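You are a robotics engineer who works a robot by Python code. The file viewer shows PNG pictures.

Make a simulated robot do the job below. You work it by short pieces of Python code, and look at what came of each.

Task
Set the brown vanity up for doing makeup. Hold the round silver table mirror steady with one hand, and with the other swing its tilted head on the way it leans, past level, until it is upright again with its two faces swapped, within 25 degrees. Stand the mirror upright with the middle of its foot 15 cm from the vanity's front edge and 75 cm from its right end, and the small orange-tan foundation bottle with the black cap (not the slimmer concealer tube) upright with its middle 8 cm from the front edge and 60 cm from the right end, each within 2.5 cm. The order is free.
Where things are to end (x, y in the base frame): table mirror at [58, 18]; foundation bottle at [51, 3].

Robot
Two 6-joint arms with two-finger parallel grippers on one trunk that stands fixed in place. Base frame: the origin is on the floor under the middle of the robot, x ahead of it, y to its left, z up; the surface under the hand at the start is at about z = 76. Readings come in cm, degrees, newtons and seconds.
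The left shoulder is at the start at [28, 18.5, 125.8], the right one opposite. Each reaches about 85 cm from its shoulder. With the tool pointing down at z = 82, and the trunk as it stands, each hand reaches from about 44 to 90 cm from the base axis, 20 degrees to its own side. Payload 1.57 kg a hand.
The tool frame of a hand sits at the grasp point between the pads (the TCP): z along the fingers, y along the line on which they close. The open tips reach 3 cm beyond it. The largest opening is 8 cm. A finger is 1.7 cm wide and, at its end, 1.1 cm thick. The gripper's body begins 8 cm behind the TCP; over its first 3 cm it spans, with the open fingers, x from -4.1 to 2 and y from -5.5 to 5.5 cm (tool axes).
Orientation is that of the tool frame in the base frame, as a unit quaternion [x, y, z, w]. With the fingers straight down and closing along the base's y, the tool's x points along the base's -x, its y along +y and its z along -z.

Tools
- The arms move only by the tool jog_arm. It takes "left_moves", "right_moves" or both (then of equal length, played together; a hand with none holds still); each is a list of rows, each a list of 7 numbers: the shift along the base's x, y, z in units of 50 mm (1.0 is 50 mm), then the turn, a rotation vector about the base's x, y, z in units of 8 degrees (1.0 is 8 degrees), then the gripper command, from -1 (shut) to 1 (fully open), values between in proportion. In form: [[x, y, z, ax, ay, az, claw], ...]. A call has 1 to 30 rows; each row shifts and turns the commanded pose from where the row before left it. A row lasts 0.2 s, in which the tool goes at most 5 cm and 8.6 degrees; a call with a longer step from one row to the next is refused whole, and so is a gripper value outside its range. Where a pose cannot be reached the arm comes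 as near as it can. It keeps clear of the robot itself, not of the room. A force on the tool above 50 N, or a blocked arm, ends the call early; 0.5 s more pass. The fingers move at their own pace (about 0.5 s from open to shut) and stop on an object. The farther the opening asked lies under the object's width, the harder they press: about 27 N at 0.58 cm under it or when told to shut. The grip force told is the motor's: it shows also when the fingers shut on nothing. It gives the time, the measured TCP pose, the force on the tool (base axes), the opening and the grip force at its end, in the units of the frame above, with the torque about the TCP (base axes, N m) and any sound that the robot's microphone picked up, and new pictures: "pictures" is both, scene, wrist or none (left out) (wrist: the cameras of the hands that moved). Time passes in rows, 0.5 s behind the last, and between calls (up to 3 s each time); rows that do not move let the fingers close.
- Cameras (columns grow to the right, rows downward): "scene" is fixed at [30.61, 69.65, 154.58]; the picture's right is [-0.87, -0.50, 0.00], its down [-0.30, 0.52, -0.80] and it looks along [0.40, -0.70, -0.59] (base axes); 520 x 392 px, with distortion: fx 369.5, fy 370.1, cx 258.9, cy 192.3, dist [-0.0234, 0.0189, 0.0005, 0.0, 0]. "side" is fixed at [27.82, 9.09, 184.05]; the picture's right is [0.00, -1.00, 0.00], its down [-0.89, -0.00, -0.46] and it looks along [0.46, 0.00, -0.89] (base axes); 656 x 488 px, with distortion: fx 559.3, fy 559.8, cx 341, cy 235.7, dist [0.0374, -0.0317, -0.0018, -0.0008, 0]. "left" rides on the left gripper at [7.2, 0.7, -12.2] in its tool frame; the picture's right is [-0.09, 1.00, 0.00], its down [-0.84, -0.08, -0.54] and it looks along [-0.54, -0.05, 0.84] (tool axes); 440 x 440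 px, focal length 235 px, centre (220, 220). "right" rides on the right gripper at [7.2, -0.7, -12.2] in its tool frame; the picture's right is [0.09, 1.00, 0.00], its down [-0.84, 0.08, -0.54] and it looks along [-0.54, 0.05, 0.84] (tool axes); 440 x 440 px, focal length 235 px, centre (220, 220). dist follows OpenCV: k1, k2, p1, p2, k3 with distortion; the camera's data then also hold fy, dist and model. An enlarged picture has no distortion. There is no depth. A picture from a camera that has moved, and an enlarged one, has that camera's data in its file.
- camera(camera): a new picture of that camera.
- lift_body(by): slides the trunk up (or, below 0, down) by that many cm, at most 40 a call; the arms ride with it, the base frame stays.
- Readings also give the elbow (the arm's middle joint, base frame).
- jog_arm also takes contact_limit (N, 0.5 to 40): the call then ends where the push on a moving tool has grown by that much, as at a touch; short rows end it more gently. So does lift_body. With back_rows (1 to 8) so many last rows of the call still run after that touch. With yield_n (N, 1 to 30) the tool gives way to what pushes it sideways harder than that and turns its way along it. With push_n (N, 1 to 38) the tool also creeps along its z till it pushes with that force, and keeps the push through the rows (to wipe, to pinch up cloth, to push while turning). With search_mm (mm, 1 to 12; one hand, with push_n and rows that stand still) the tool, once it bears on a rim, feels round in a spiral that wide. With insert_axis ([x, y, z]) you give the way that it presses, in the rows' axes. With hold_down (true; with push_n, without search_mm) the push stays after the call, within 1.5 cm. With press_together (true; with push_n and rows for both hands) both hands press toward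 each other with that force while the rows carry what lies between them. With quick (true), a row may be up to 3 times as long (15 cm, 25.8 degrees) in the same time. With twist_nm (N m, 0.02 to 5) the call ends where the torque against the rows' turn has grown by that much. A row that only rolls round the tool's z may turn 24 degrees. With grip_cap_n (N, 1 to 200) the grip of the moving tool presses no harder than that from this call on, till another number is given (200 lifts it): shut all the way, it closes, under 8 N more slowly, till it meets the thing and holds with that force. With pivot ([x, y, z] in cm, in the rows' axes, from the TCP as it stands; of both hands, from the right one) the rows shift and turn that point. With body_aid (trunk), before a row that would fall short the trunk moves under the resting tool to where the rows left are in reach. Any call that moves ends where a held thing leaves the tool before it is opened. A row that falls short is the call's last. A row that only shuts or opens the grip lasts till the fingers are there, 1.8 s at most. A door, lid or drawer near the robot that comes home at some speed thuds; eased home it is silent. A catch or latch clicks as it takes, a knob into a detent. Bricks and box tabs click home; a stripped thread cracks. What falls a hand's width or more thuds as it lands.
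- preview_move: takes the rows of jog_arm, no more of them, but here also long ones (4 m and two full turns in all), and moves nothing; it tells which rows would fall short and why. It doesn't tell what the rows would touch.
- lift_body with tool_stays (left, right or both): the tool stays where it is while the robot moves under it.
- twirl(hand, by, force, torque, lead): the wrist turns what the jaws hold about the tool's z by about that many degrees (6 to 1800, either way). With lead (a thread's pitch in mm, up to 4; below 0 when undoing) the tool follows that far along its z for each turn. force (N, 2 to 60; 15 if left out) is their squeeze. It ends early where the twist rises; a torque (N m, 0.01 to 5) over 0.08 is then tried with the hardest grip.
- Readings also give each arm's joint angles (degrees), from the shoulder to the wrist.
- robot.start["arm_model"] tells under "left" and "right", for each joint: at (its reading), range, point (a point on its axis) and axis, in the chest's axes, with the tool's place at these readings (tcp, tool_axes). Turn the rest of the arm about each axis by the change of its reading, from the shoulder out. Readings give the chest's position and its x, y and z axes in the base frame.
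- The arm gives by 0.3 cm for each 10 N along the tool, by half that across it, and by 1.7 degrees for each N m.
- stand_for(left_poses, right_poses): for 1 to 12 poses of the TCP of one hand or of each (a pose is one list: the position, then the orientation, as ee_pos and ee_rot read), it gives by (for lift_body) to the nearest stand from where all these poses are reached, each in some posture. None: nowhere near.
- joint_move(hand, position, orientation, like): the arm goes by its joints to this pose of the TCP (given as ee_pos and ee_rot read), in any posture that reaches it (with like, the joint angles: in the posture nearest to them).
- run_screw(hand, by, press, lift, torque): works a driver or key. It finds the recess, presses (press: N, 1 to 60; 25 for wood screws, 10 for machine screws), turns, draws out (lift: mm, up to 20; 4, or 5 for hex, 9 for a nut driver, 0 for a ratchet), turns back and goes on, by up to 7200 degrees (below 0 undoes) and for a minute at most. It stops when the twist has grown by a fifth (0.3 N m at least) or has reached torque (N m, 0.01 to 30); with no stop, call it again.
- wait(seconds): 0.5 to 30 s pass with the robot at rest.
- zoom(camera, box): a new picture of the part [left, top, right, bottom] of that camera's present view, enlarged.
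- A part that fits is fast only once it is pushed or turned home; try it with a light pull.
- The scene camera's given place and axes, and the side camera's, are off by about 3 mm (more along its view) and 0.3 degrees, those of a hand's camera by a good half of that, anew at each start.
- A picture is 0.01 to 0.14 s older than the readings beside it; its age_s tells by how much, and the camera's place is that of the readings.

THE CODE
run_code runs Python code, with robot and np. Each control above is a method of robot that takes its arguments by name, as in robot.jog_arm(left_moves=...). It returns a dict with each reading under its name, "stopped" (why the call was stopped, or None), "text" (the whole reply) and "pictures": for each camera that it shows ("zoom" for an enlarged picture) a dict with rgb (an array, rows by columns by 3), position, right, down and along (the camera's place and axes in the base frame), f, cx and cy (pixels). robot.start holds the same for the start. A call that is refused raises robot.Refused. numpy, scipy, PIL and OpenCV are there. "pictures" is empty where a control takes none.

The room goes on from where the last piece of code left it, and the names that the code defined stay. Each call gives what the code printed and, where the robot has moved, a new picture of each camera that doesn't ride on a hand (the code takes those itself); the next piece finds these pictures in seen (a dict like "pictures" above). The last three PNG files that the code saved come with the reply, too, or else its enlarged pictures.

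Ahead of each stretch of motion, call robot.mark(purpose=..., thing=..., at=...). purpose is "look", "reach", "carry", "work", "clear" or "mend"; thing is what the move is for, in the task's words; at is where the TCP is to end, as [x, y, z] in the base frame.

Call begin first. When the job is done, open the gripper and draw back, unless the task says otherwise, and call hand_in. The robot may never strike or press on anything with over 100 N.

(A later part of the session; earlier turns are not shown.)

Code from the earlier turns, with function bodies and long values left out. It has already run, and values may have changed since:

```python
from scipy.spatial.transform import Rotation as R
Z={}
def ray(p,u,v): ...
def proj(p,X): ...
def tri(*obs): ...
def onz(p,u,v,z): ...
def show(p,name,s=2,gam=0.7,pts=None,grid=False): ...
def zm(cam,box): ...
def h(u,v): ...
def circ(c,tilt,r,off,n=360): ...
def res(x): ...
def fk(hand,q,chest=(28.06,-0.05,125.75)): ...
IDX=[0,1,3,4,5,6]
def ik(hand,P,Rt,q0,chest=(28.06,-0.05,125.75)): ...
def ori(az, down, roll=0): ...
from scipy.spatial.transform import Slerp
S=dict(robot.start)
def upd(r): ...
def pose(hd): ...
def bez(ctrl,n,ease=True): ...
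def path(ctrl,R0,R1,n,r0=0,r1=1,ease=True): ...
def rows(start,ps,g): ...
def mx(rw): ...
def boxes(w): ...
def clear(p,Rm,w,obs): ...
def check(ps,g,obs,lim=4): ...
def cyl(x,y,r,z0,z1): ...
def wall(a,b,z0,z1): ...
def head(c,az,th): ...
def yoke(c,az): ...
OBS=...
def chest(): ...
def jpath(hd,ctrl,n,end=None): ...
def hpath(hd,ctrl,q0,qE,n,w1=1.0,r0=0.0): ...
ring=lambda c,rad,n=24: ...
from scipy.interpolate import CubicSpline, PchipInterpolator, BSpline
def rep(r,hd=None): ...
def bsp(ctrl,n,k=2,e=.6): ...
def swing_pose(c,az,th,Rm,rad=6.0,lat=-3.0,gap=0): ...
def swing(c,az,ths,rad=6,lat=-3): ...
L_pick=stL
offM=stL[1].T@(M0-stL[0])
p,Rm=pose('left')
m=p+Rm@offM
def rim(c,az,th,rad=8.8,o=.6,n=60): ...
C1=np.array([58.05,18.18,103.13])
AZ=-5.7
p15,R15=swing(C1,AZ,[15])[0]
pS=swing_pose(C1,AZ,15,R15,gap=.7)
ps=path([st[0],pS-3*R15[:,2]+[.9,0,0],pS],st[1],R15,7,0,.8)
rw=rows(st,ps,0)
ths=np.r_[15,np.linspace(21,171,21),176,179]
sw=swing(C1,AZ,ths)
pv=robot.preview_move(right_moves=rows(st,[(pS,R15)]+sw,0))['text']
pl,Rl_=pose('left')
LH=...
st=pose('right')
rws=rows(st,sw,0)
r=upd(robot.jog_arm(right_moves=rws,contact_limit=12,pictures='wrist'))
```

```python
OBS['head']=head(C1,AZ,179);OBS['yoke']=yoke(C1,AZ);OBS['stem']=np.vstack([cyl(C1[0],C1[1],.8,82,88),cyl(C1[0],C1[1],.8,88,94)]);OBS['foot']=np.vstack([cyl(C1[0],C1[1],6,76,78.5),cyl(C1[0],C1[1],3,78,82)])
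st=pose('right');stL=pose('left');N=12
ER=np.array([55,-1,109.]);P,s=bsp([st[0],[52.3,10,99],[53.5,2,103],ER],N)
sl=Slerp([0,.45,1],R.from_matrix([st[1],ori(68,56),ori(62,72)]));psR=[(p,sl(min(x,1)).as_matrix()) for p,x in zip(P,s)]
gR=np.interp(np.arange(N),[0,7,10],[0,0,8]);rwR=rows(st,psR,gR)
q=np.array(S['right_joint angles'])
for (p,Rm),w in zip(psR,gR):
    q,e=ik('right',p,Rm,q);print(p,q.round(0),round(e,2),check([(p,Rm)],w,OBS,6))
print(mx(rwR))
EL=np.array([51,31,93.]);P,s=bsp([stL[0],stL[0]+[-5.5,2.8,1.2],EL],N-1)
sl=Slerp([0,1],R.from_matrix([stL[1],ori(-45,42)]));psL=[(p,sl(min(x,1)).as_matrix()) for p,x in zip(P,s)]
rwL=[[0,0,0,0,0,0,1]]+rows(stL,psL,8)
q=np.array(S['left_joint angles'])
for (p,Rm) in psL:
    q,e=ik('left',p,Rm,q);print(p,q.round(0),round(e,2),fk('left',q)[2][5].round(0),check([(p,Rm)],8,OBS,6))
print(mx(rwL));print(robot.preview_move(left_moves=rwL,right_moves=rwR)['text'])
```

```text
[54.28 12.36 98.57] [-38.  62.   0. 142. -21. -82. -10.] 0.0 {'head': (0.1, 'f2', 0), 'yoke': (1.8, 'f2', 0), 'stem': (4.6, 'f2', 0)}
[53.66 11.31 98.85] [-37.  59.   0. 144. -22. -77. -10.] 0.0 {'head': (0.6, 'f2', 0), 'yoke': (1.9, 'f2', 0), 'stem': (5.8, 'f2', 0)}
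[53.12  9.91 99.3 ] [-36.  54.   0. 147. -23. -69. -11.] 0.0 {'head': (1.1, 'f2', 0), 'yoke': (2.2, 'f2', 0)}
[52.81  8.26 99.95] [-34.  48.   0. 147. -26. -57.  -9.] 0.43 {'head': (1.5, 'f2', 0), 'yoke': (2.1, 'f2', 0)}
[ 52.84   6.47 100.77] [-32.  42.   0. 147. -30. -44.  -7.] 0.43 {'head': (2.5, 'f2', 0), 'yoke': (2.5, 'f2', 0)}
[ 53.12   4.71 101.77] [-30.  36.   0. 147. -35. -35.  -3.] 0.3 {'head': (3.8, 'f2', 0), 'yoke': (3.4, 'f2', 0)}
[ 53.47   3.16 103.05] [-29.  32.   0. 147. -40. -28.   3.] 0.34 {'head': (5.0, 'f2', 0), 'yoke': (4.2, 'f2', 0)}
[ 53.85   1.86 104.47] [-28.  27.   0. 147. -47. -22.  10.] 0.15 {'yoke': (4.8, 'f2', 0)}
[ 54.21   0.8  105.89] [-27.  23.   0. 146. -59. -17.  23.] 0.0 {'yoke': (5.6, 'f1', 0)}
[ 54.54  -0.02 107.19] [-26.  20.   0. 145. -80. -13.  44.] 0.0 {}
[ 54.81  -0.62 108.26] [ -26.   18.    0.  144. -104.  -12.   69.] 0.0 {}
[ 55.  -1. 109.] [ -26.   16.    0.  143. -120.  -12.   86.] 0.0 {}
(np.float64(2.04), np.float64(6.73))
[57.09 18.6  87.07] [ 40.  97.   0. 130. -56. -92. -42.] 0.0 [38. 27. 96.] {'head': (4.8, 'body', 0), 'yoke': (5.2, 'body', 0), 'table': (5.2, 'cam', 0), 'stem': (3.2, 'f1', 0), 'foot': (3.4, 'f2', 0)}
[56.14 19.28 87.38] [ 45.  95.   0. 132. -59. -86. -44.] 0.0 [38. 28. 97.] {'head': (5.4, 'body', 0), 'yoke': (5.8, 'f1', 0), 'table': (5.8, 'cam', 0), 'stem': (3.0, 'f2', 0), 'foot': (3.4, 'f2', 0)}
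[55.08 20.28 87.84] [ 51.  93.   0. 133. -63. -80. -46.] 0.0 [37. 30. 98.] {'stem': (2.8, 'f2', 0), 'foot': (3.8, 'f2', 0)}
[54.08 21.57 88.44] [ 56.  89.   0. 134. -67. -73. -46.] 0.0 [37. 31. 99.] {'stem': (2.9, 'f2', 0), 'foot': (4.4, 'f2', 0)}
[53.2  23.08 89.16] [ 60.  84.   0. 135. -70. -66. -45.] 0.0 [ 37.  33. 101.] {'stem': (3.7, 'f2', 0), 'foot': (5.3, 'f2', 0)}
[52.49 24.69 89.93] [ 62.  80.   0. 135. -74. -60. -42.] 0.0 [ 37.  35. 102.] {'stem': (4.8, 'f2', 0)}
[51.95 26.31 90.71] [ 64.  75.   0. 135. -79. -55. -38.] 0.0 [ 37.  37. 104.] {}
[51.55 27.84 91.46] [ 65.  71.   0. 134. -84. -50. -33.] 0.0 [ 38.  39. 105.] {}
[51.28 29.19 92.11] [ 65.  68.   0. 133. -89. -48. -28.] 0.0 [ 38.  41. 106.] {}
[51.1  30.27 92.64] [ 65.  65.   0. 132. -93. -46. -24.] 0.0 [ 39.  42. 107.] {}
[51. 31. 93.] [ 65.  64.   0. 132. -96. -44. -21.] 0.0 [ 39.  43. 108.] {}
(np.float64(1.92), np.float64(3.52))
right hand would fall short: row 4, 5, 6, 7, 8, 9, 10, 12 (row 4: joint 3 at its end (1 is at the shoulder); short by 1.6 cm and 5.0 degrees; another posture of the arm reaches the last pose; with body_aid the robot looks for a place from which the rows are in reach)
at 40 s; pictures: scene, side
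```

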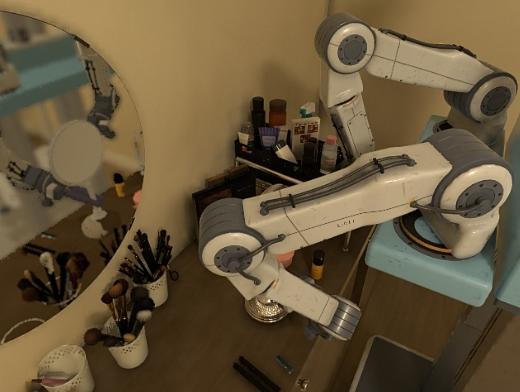

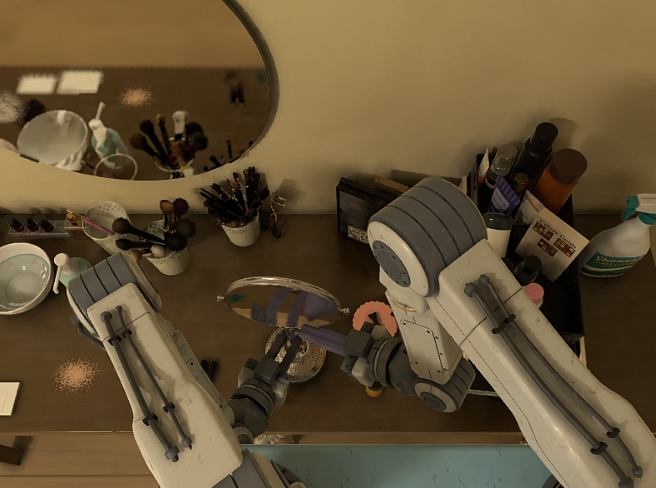

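```python
N=13
ER=np.array([57,0,114.]);P,s=bsp([st[0],[52.6,12.2,99.5],[53.5,6,107],ER],N)
sl=Slerp([0,.3,1],R.from_matrix([st[1],ori(65,48),ori(55,60)]));psR=[(p,sl(min(x,1)).as_matrix()) for p,x in zip(P,s)]
gR=np.interp(np.arange(N),[0,8,11],[0,0,8]);rwR=rows(st,psR,gR)
q=np.array(S['right_joint angles']);cl=[]
for (p,Rm),w in zip(psR,gR):
    q,e=ik('right',p,Rm,q);c=check([(p,Rm)],w,OBS,7);cl.append(min([v[0] for v in c.values()]+[7]));print(p,q.round(0),round(e,2),c)
EL=np.array([51,30,90.5]);P,s=bsp([stL[0],stL[0]+[-5.5,2.8,.8],EL],N-3)
sl=Slerp([0,1],R.from_matrix([stL[1],ori(-48,32)]));psL=[(p,sl(min(x,1)).as_matrix()) for p,x in zip(P,s)]
rwL=[[0,0,0,0,0,0,-1],[0,0,0,0,0,0,0],[0,0,0,0,0,0,1]]+rows(stL,psL,8)
cL=check(psL,8,OBS,6);print(mx(rwR),mx(rwL),cL);pv=robot.preview_move(left_moves=rwL,right_moves=rwR)['text'];print(pv)
if pv=='every row is in reach' and min(cl[2:])>=1 and cl[1]>.3 and min(v[0] for v in cL.values())>2 and mx(rwR)[1]<8.5:
    robot.mark(purpose="clear",thing="table mirror",at=[float(x) for x in EL])
    r=upd(robot.jog_arm(left_moves=rwL,right_moves=rwR,pictures='wrist'));rep(r)
    Z['R6']=r['pictures']['right'];show(Z['R6'],'a.png',pts=np.vstack([rim(C1,AZ,180,n=30),ring([58,18,76.8],6)]))
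    Z['s6']=zm('side',[195,255,415,420]);show(Z['s6'],'b.png',pts=np.vstack([rim(C1+[.15,0,0],AZ,180,n=30),ring([58,18,76.8],6),ring([51,3,84.75],1.63)]))
    show(r['pictures']['left'],'c.png',pts=np.vstack([ring([58,18,76.1],6),ring([51,3,76],1.63,10)]))
```

```text
[54.12 12.69 98.87] [-39.  62.   0. 142. -20. -82.  -9.] 0.0 {'head': (0.3, 'f2', 0), 'yoke': (2.3, 'f2', 0), 'stem': (4.6, 'f2', 0)}
[53.47 12.01 99.71] [-39.  57.   0. 145. -20. -76.  -9.] 0.0 {'head': (0.9, 'f2', 0), 'yoke': (2.7, 'f2', 0), 'stem': (5.8, 'f2', 0)}
[ 53.07  11.05 100.89] [-39.  50.   0. 147. -21. -67.  -8.] 0.02 {'head': (1.3, 'f2', 0), 'yoke': (2.9, 'f2', 0)}
[ 52.98   9.89 102.29] [-38.  42.   0. 147. -24. -53.  -5.] 0.44 {'head': (1.3, 'f2', 0), 'yoke': (2.7, 'f2', 0)}
[ 53.13   8.62 103.83] [-36.  36.   0. 147. -28. -43.  -1.] 0.71 {'head': (1.1, 'f2', 0), 'yoke': (2.2, 'f2', 0)}
[ 53.49   7.29 105.42] [-34.  31.   0. 147. -32. -36.   4.] 1.08 {'head': (0.8, 'f2', 0), 'yoke': (1.4, 'f2', 0)}
[ 53.98   5.95 107.02] [-32.  26.   0. 147. -38. -30.  10.] 1.19 {'head': (2.0, 'f2', 0), 'yoke': (2.0, 'f2', 0)}
[ 54.55   4.63 108.57] [-30.  21.   0. 147. -45. -25.  17.] 1.08 {'head': (3.2, 'f1', 0), 'yoke': (3.8, 'f2', 0)}
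[ 55.15   3.4  110.03] [-28.  17.   0. 147. -54. -21.  25.] 0.81 {'head': (4.5, 'f1', 0), 'yoke': (5.4, 'f1', 0)}
[ 55.73   2.27 111.34] [-26.  14.   0. 147. -63. -19.  34.] 0.45 {'head': (5.5, 'f1', 0), 'yoke': (6.8, 'f1', 0)}
[ 56.26   1.31 112.48] [-25.  11.   0. 147. -72. -17.  43.] 0.06 {'head': (6.4, 'f1', 0)}
[ 56.69   0.53 113.38] [-23.   9.   0. 146. -84. -16.  55.] 0.0 {}
[ 57.   0. 114.] [-23.   8.   0. 145. -94. -16.  65.] 0.0 {}
(np.float64(2.14), np.float64(5.92)) (np.float64(1.88), np.float64(3.49)) {'head': (4.9, 'body', 0), 'yoke': (5.3, 'body', 0), 'table': (5.1, 'cam', 0), 'stem': (2.9, 'f2', 2), 'foot': (3.3, 'f1', 0)}
right hand would fall short: row 3, 4, 5, 6, 7, 8, 9, 10, 11, 12 (row 3: joint 3 at its end (1 is at the shoulder); short by 0.4 cm and 1.0 degrees; another posture of the arm reaches the last pose; with body_aid the robot looks for a place from which the rows are in reach)
at 40 s; pictures: scene, side
```

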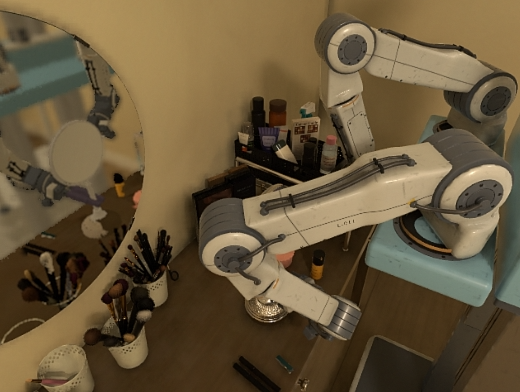

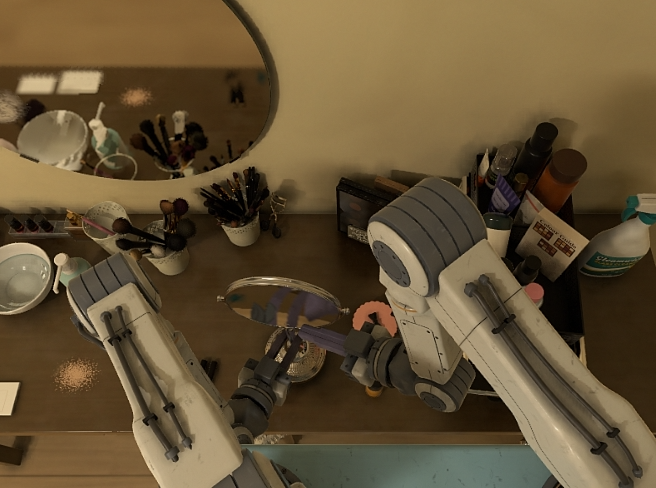

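```python
from scipy.optimize import minimize
q0=np.array(S['right_joint angles'])
XM=np.vstack([OBS['head'][::2],OBS['head'][1::4],OBS['yoke']]);XO=np.vstack([OBS[k][::5] for k in('bottle','rail','basket','blk','pinkb','pink')]+[LH[::6]])
def dist(X,p,Rm,w):
    Y=(X-p)@Rm;return min(np.linalg.norm(np.maximum(np.maximum(np.array(lo)-Y,Y-np.array(hi)),0),axis=1).min() for lo,hi in boxes(w).values())
def mk(x):
    q1=q0.copy();q2=q0.copy();q1[IDX]=x[:6];q2[IDX]=x[6:];return jpath('right',[q0,q1,q2],N)
def cost(x):
    ps,Q=mk(x);P=np.array([st[0]]+[p for p,_ in ps]);L=np.cumsum(np.linalg.norm(np.diff(P,axis=0),axis=1));c=L[-1]*.1+.002*np.abs(np.diff(Q,axis=0)).sum()
    for i,((p,Rm),w) in enumerate(zip(ps,gR)):
        c+=max(0,(7 if i==N-1 else min(4,.4*L[i]))-dist(XM,p,Rm,w))**2+max(0,(8 if i>5 else 4.5)-dist(XO,p,Rm,w))**2
    return c
x0=np.array([-40,50,143,-15,-50,-9,-25,25,138,-10,-20,-9.])
bd=[(-60,0),(0,80),(100,143.5),(-60,40),(-100,-15),(-60,60)]*2
o=minimize(cost,x0,bounds=bd,method='L-BFGS-B',options=dict(eps=.2,maxiter=60));print(o.fun,o.x)
psR,Q=mk(o.x);rwR=rows(st,psR,gR)
for (p,Rm),w,q in zip(psR,gR,Q):print(p,Rm[:,2],q.round(0),check([(p,Rm)],w,{**OBS,'LH':LH},9))
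print(mx(rwR),robot.preview_move(left_moves=rwL,right_moves=rwR)['text'])
```

```text
11.970576297463534 [-32.51  51.   140.77 -33.95 -55.74  -5.   -23.43  33.83 133.   -11.19 -15.     3.86]
[54.78 13.01 98.43] [ 0.4   0.78 -0.48] [-38.  64.   0. 140. -22. -83.  -9.] {'rail': (7.0, 'cam', 0), 'head': (0.0, 'f2', 0), 'yoke': (1.8, 'f2', 0), 'stem': (3.8, 'f1', 0), 'LH': (4.8, 'f1', 0)}
[54.88 12.88 98.43] [ 0.38  0.77 -0.51] [-38.  62.   0. 140. -23. -80.  -9.] {'rail': (7.1, 'cam', 0), 'head': (0.0, 'f2', 0), 'yoke': (1.7, 'f2', 0), 'stem': (3.9, 'f2', 0), 'LH': (4.8, 'f1', 0)}
[55.16 12.57 98.44] [ 0.36  0.76 -0.54] [-37.  60.   0. 140. -24. -75.  -8.] {'rail': (7.3, 'cam', 0), 'head': (0.0, 'f2', 0), 'yoke': (1.4, 'f2', 0), 'stem': (4.0, 'f1', 0), 'LH': (5.1, 'f1', 0)}
[55.72 12.03 98.48] [ 0.35  0.73 -0.59] [-35.  57.   0. 140. -25. -70.  -7.] {'rail': (7.6, 'cam', 0), 'head': (0.0, 'f1', 0), 'yoke': (0.9, 'f2', 0), 'stem': (4.3, 'f1', 0), 'LH': (5.7, 'f1', 0)}
[56.62 11.18 98.58] [ 0.34  0.7  -0.63] [-34.  55.   0. 140. -26. -63.  -6.] {'rail': (8.1, 'cam', 0), 'basket': (8.9, 'cam', 0), 'head': (0.0, 'f1', 0), 'yoke': (0.0, 'f2', 0), 'stem': (4.7, 'f1', 0), 'LH': (6.8, 'f1', 0)}
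[57.86 10.01 98.79] [ 0.35  0.65 -0.68] [-33.  52.   0. 139. -25. -57.  -5.] {'rail': (8.4, 'cam', 0), 'basket': (8.3, 'cam', 0), 'head': (0.0, 'f1', 0), 'yoke': (0.0, 'f1', 0), 'stem': (5.5, 'f1', 0), 'LH': (8.4, 'f1', 0)}
[59.36  8.52 99.15] [ 0.36  0.58 -0.73] [-31.  49.   0. 138. -24. -50.  -3.] {'rail': (8.5, 'cam', 0), 'basket': (7.8, 'cam', 0), 'head': (0.6, 'f1', 0), 'yoke': (0.6, 'f1', 0), 'stem': (7.1, 'f1', 0)}
[60.97  6.78 99.7 ] [ 0.38  0.51 -0.77] [-29.  45.   0. 137. -23. -42.  -2.] {'rail': (8.8, 'cam', 0), 'basket': (7.3, 'cam', 0), 'head': (2.7, 'body', 0), 'yoke': (2.5, 'f1', 0)}
[ 62.52   4.91 100.43] [ 0.4   0.44 -0.81] [-28.  42.   0. 136. -21. -35.  -0.] {'basket': (7.0, 'cam', 0), 'head': (3.5, 'body', 0), 'yoke': (4.7, 'f1', 0)}
[ 63.86   3.05 101.3 ] [ 0.41  0.37 -0.83] [-26.  40.   0. 135. -18. -29.   1.] {'basket': (7.3, 'cam', 0), 'pinkb': (8.8, 'cam', 0), 'head': (5.0, 'body', 0), 'yoke': (5.5, 'f1', 0)}
[ 64.89   1.38 102.21] [ 0.41  0.31 -0.86] [-25.  37.   0. 134. -15. -23.   2.] {'basket': (8.2, 'cam', 0), 'blk': (8.4, 'body', 0), 'pinkb': (8.5, 'cam', 0), 'head': (6.6, 'f1', 0), 'yoke': (6.0, 'f1', 0)}
[ 65.59   0.05 103.04] [ 0.41  0.26 -0.87] [-24.  35.   0. 134. -13. -18.   3.] {'blk': (8.0, 'body', 0), 'pinkb': (8.2, 'cam', 0), 'head': (6.7, 'f1', 0), 'yoke': (6.1, 'f1', 0)}
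[ 65.99  -0.86 103.66] [ 0.41  0.23 -0.88] [-23.  34.   0. 133. -11. -15.   4.] {'blk': (7.9, 'body', 0), 'pinkb': (8.1, 'cam', 0), 'head': (7.6, 'f1', 0), 'yoke': (7.1, 'f1', 0)}
(np.float64(2.55), np.float64(5.96)) every row is in reach
at 40 s; pictures: scene, side
```

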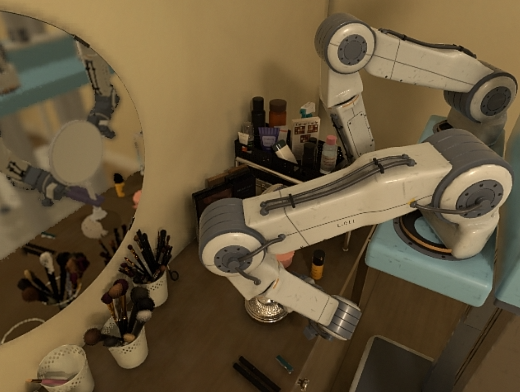

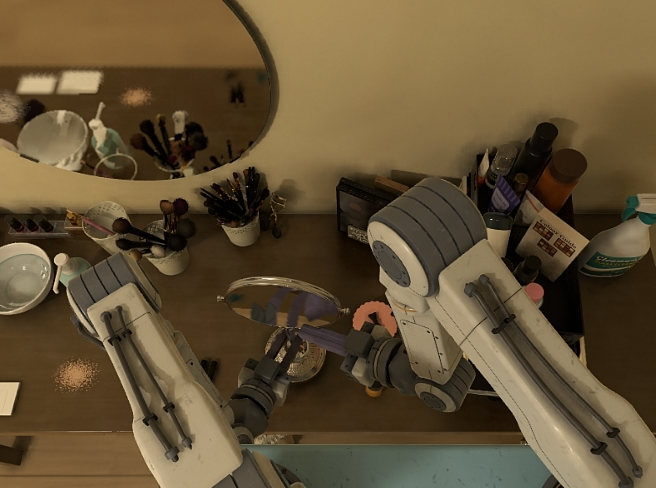

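```python
w0=st[0]-22.5*st[1][:,2];print(w0)
P,s=bsp([w0,w0+[.7,.7,5],[51.5,-6,121],[55.5,-9.5,131]],N)
az0=np.degrees(np.arctan2(st[1][1,2],st[1][0,2]))
psR=[]
for p,x in zip(P,s):
    Rm=ori(float(PchipInterpolator([0,.2,.5,1],[az0,70,70,52])(x)),float(PchipInterpolator([0,.2,.5,1],[27.1,44,60,64])(x)));psR.append((p+22.5*Rm[:,2],Rm))
gR=np.interp(np.arange(N),[0,9,12],[0,0,8]);rwR=rows(st,psR,gR);q=q0.copy()
for (p,Rm),w in zip(psR,gR):
    q,e=ik('right',p,Rm,q);print(p,q.round(0),round(e,2),check([(p,Rm)],w,{**OBS,'LH':LH},8))
print(mx(rwR),robot.preview_move(left_moves=rwL,right_moves=rwR)['text'])
```

```text
[ 45.46  -4.64 108.76]
[53.95 12.89 98.19] [-39.  62.   0. 141. -22. -80. -10.] 0.0 {'rail': (7.0, 'cam', 0), 'head': (0.6, 'f2', 0), 'yoke': (2.1, 'f2', 0), 'stem': (4.1, 'f2', 0), 'LH': (3.9, 'f1', 0)}
[52.9  12.36 97.9 ] [-38.  59.   0. 142. -24. -73. -11.] 0.0 {'rail': (7.2, 'cam', 0), 'head': (1.7, 'f2', 0), 'yoke': (2.8, 'f2', 0), 'stem': (4.7, 'f2', 0), 'LH': (3.0, 'f1', 0)}
[52.25 11.3  97.9 ] [-38.  55.   0. 143. -26. -64. -11.] 0.0 {'rail': (7.9, 'cam', 0), 'head': (2.3, 'f2', 0), 'yoke': (3.3, 'f2', 0), 'stem': (5.7, 'f2', 0), 'LH': (3.0, 'f1', 0)}
[52.49  9.67 98.25] [-36.  50.   0. 144. -27. -54. -10.] 0.0 {'head': (2.0, 'f2', 0), 'yoke': (2.8, 'f2', 0), 'stem': (7.0, 'f2', 0), 'LH': (4.5, 'f1', 0)}
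[53.05  7.56 98.75] [-34.  45.   0. 144. -30. -44.  -8.] 0.0 {'head': (2.5, 'f2', 0), 'yoke': (2.5, 'f2', 0), 'LH': (6.5, 'f1', 0)}
[53.87  5.52 99.73] [-31.  41.   0. 144. -35. -35.  -5.] 0.0 {'head': (3.6, 'f2', 0), 'yoke': (3.0, 'f2', 0)}
[ 54.88   4.21 101.46] [-28.  36.   0. 143. -42. -29.   1.] 0.0 {'head': (3.9, 'f1', 0), 'yoke': (3.3, 'f2', 0)}
[ 56.1    2.99 103.36] [-26.  32.   0. 142. -51. -24.  10.] 0.0 {'head': (4.2, 'f1', 0), 'yoke': (3.3, 'f1', 0)}
[ 57.42   1.79 105.24] [-24.  28.   0. 142. -60. -20.  21.] 0.0 {'head': (5.2, 'f1', 0), 'yoke': (3.6, 'f1', 0)}
[ 58.73   0.66 107.01] [-22.  24.   0. 140. -72. -17.  34.] 0.0 {'head': (6.3, 'f1', 0), 'yoke': (5.2, 'f1', 0)}
[ 59.91  -0.34 108.59] [-20.  21.   0. 139. -83. -16.  48.] 0.0 {'head': (6.9, 'f1', 0), 'yoke': (6.2, 'f1', 0)}
[ 60.89  -1.16 109.87] [-19.  19.   0. 138. -93. -15.  61.] 0.0 {'head': (7.2, 'f1', 0), 'yoke': (6.9, 'f1', 0)}
[ 61.57  -1.73 110.78] [ -18.   18.    0.  137. -101.  -14.   70.] 0.0 {'head': (7.1, 'f1', 0), 'yoke': (7.3, 'f1', 0)}
(np.float64(2.59), np.float64(6.31)) every row is in reach
at 40 s; pictures: scene, side
```

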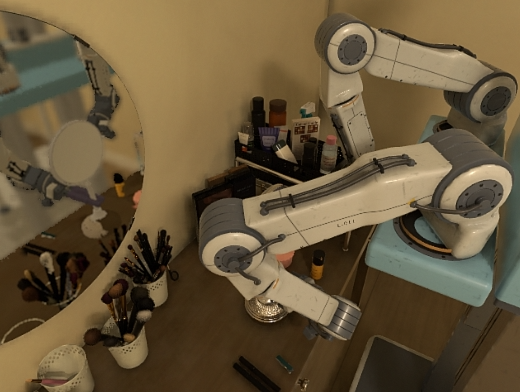

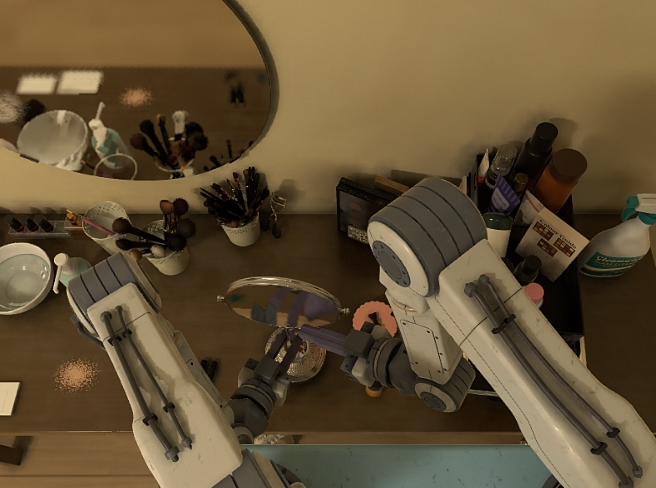

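```python
rwL=[[0,0,0,0,0,0,-1]]+[[0,0,0,0,0,0,1]]*3+rows(stL,psL,8)
rwR2=rwR+[[.08,-.07,.12,0,0,0,1]]
robot.mark(purpose="clear",thing="table mirror",at=[float(x) for x in EL])
r=upd(robot.jog_arm(left_moves=rwL,right_moves=rwR2,pictures='wrist'));rep(r)
Z['R6']=r['pictures']['right'];show(Z['R6'],'a.png',pts=np.vstack([rim(C1,AZ,180,n=30),ring([58,18,76.8],6),ring([51,3,84.75],1.63,10)]))
Z['s6']=zm('side',[195,255,415,420]);show(Z['s6'],'b.png',pts=np.vstack([rim(C1+[.15,0,0],AZ,180,n=30),ring([58,18,76.8],6),ring([51,3,84.75],1.63)]))
show(r['pictures']['left'],'c.png',pts=np.vstack([ring([58,18,76.1],6),ring([51,3,76],1.63,10)]))
```

```text
stopped: None
t: 43.8
left_ee_pos: [51.02, 29.97, 90.4]
left_ee_rot: [0.356, 0.799, -0.199, 0.442]
left_force: [0.6, -0.5, -1.4]
left_wrist_torque: [0.02, -0.01, 0.02]
left_grip_width: 8.01
left_finger_force: 0.0
left_joint angles: [68.2, 74.3, 0.0, 122.1, -105.6, -52.0, -18.6]
left_elbow: [40.15, 48.68, 131.34]
right_ee_pos: [61.91, -2.05, 111.37]
right_ee_rot: [-0.427, 0.875, 0.097, 0.205]
right_force: [0.7, -0.4, 0.0]
right_wrist_torque: [-0.01, 0.02, -0.01]
right_grip_width: 8.02
right_finger_force: 0.0
right_joint angles: [-17.5, 17.0, 0.0, 136.9, -105.1, -14.8, 73.9]
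right_elbow: [40.58, -14.58, 156.38]
left joints allow a turn about the tool's z of: [150.0, -190.0]
right joints allow a turn about the tool's z of: [100.0, -250.0]
chest position: [28.06, -0.04, 125.75]
at 44 s; pictures: scene, side, a.png, b.png, c.png
```

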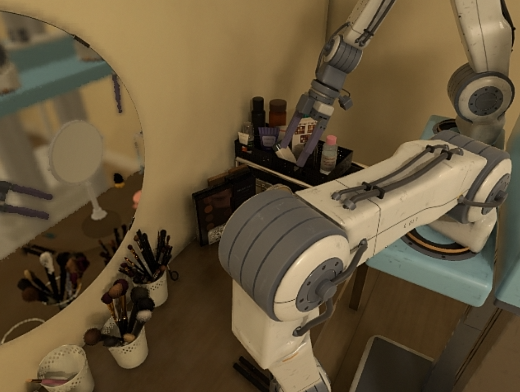

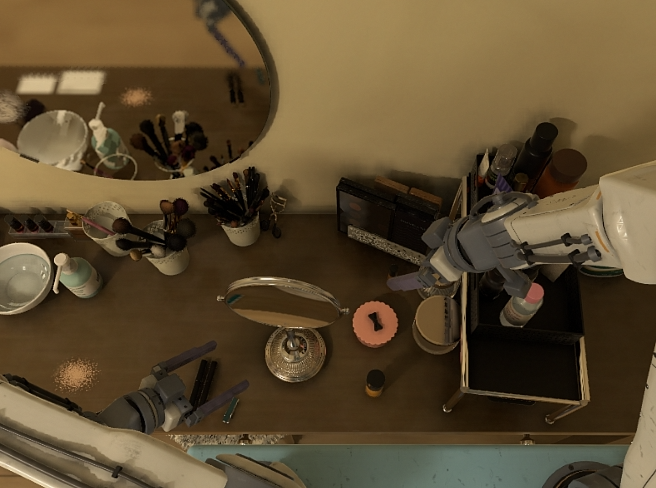

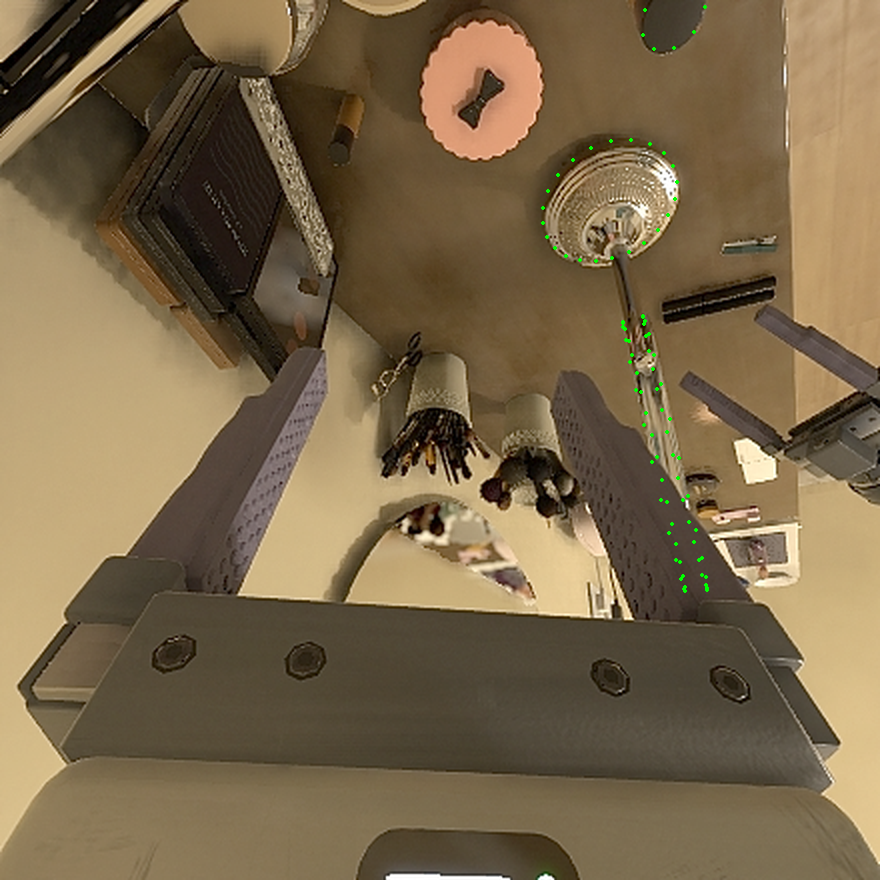

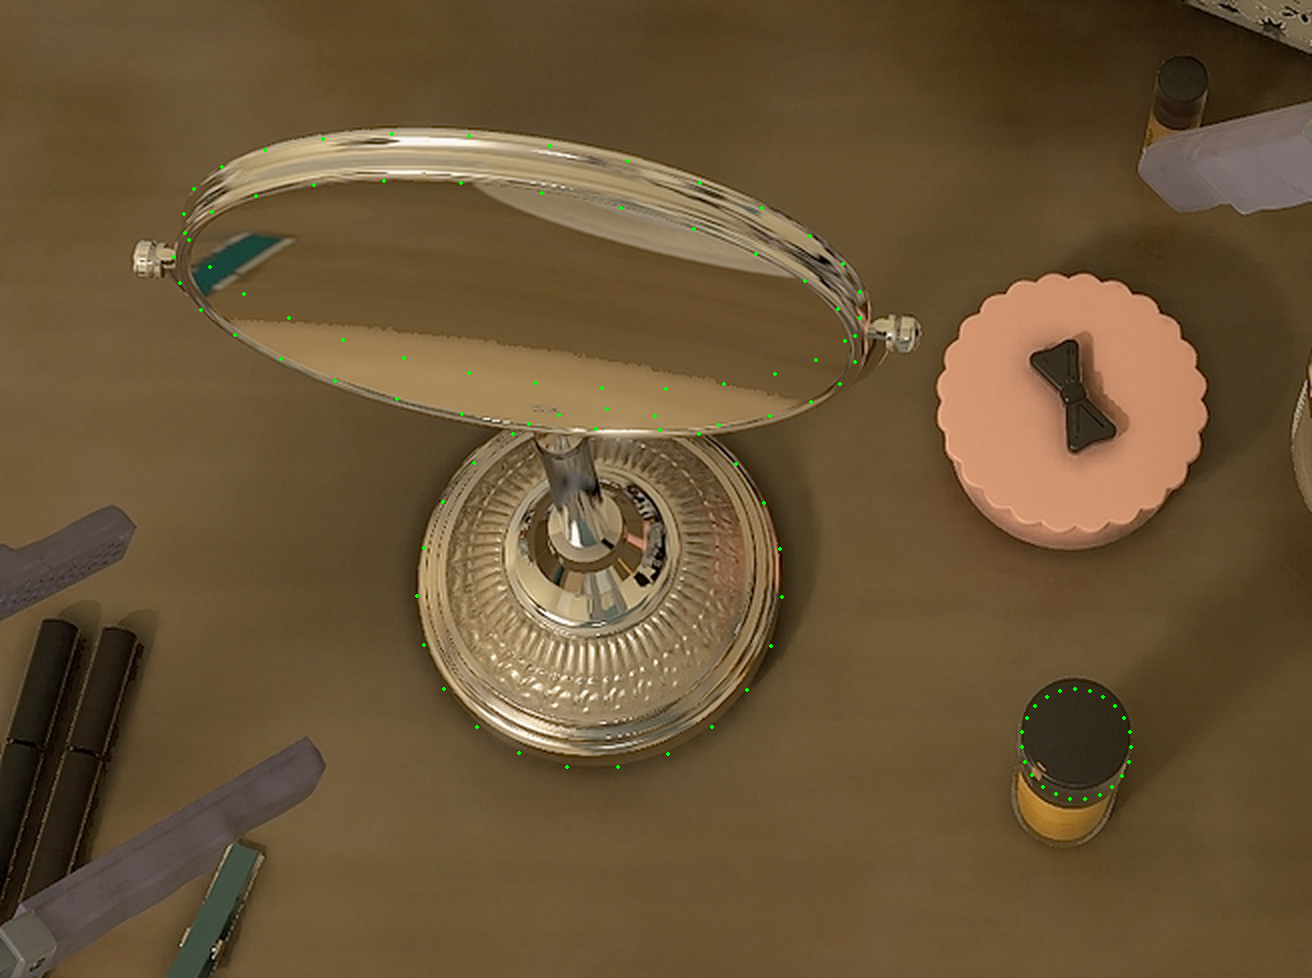

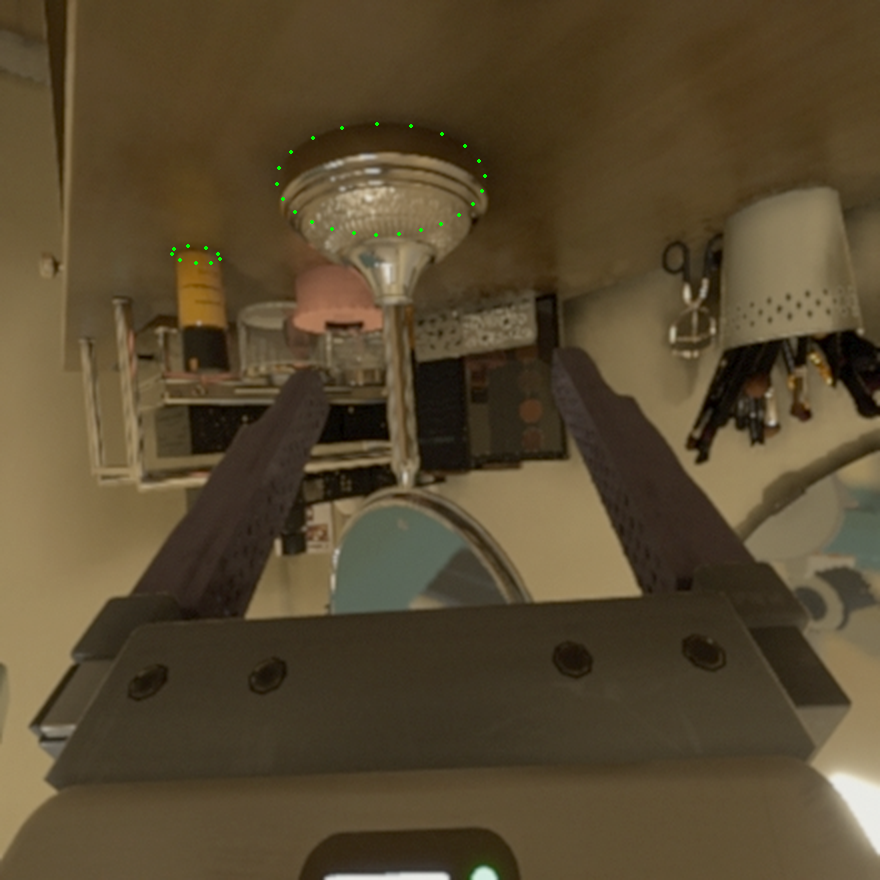

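Request:
hand_in()

```text
Handed in.
```

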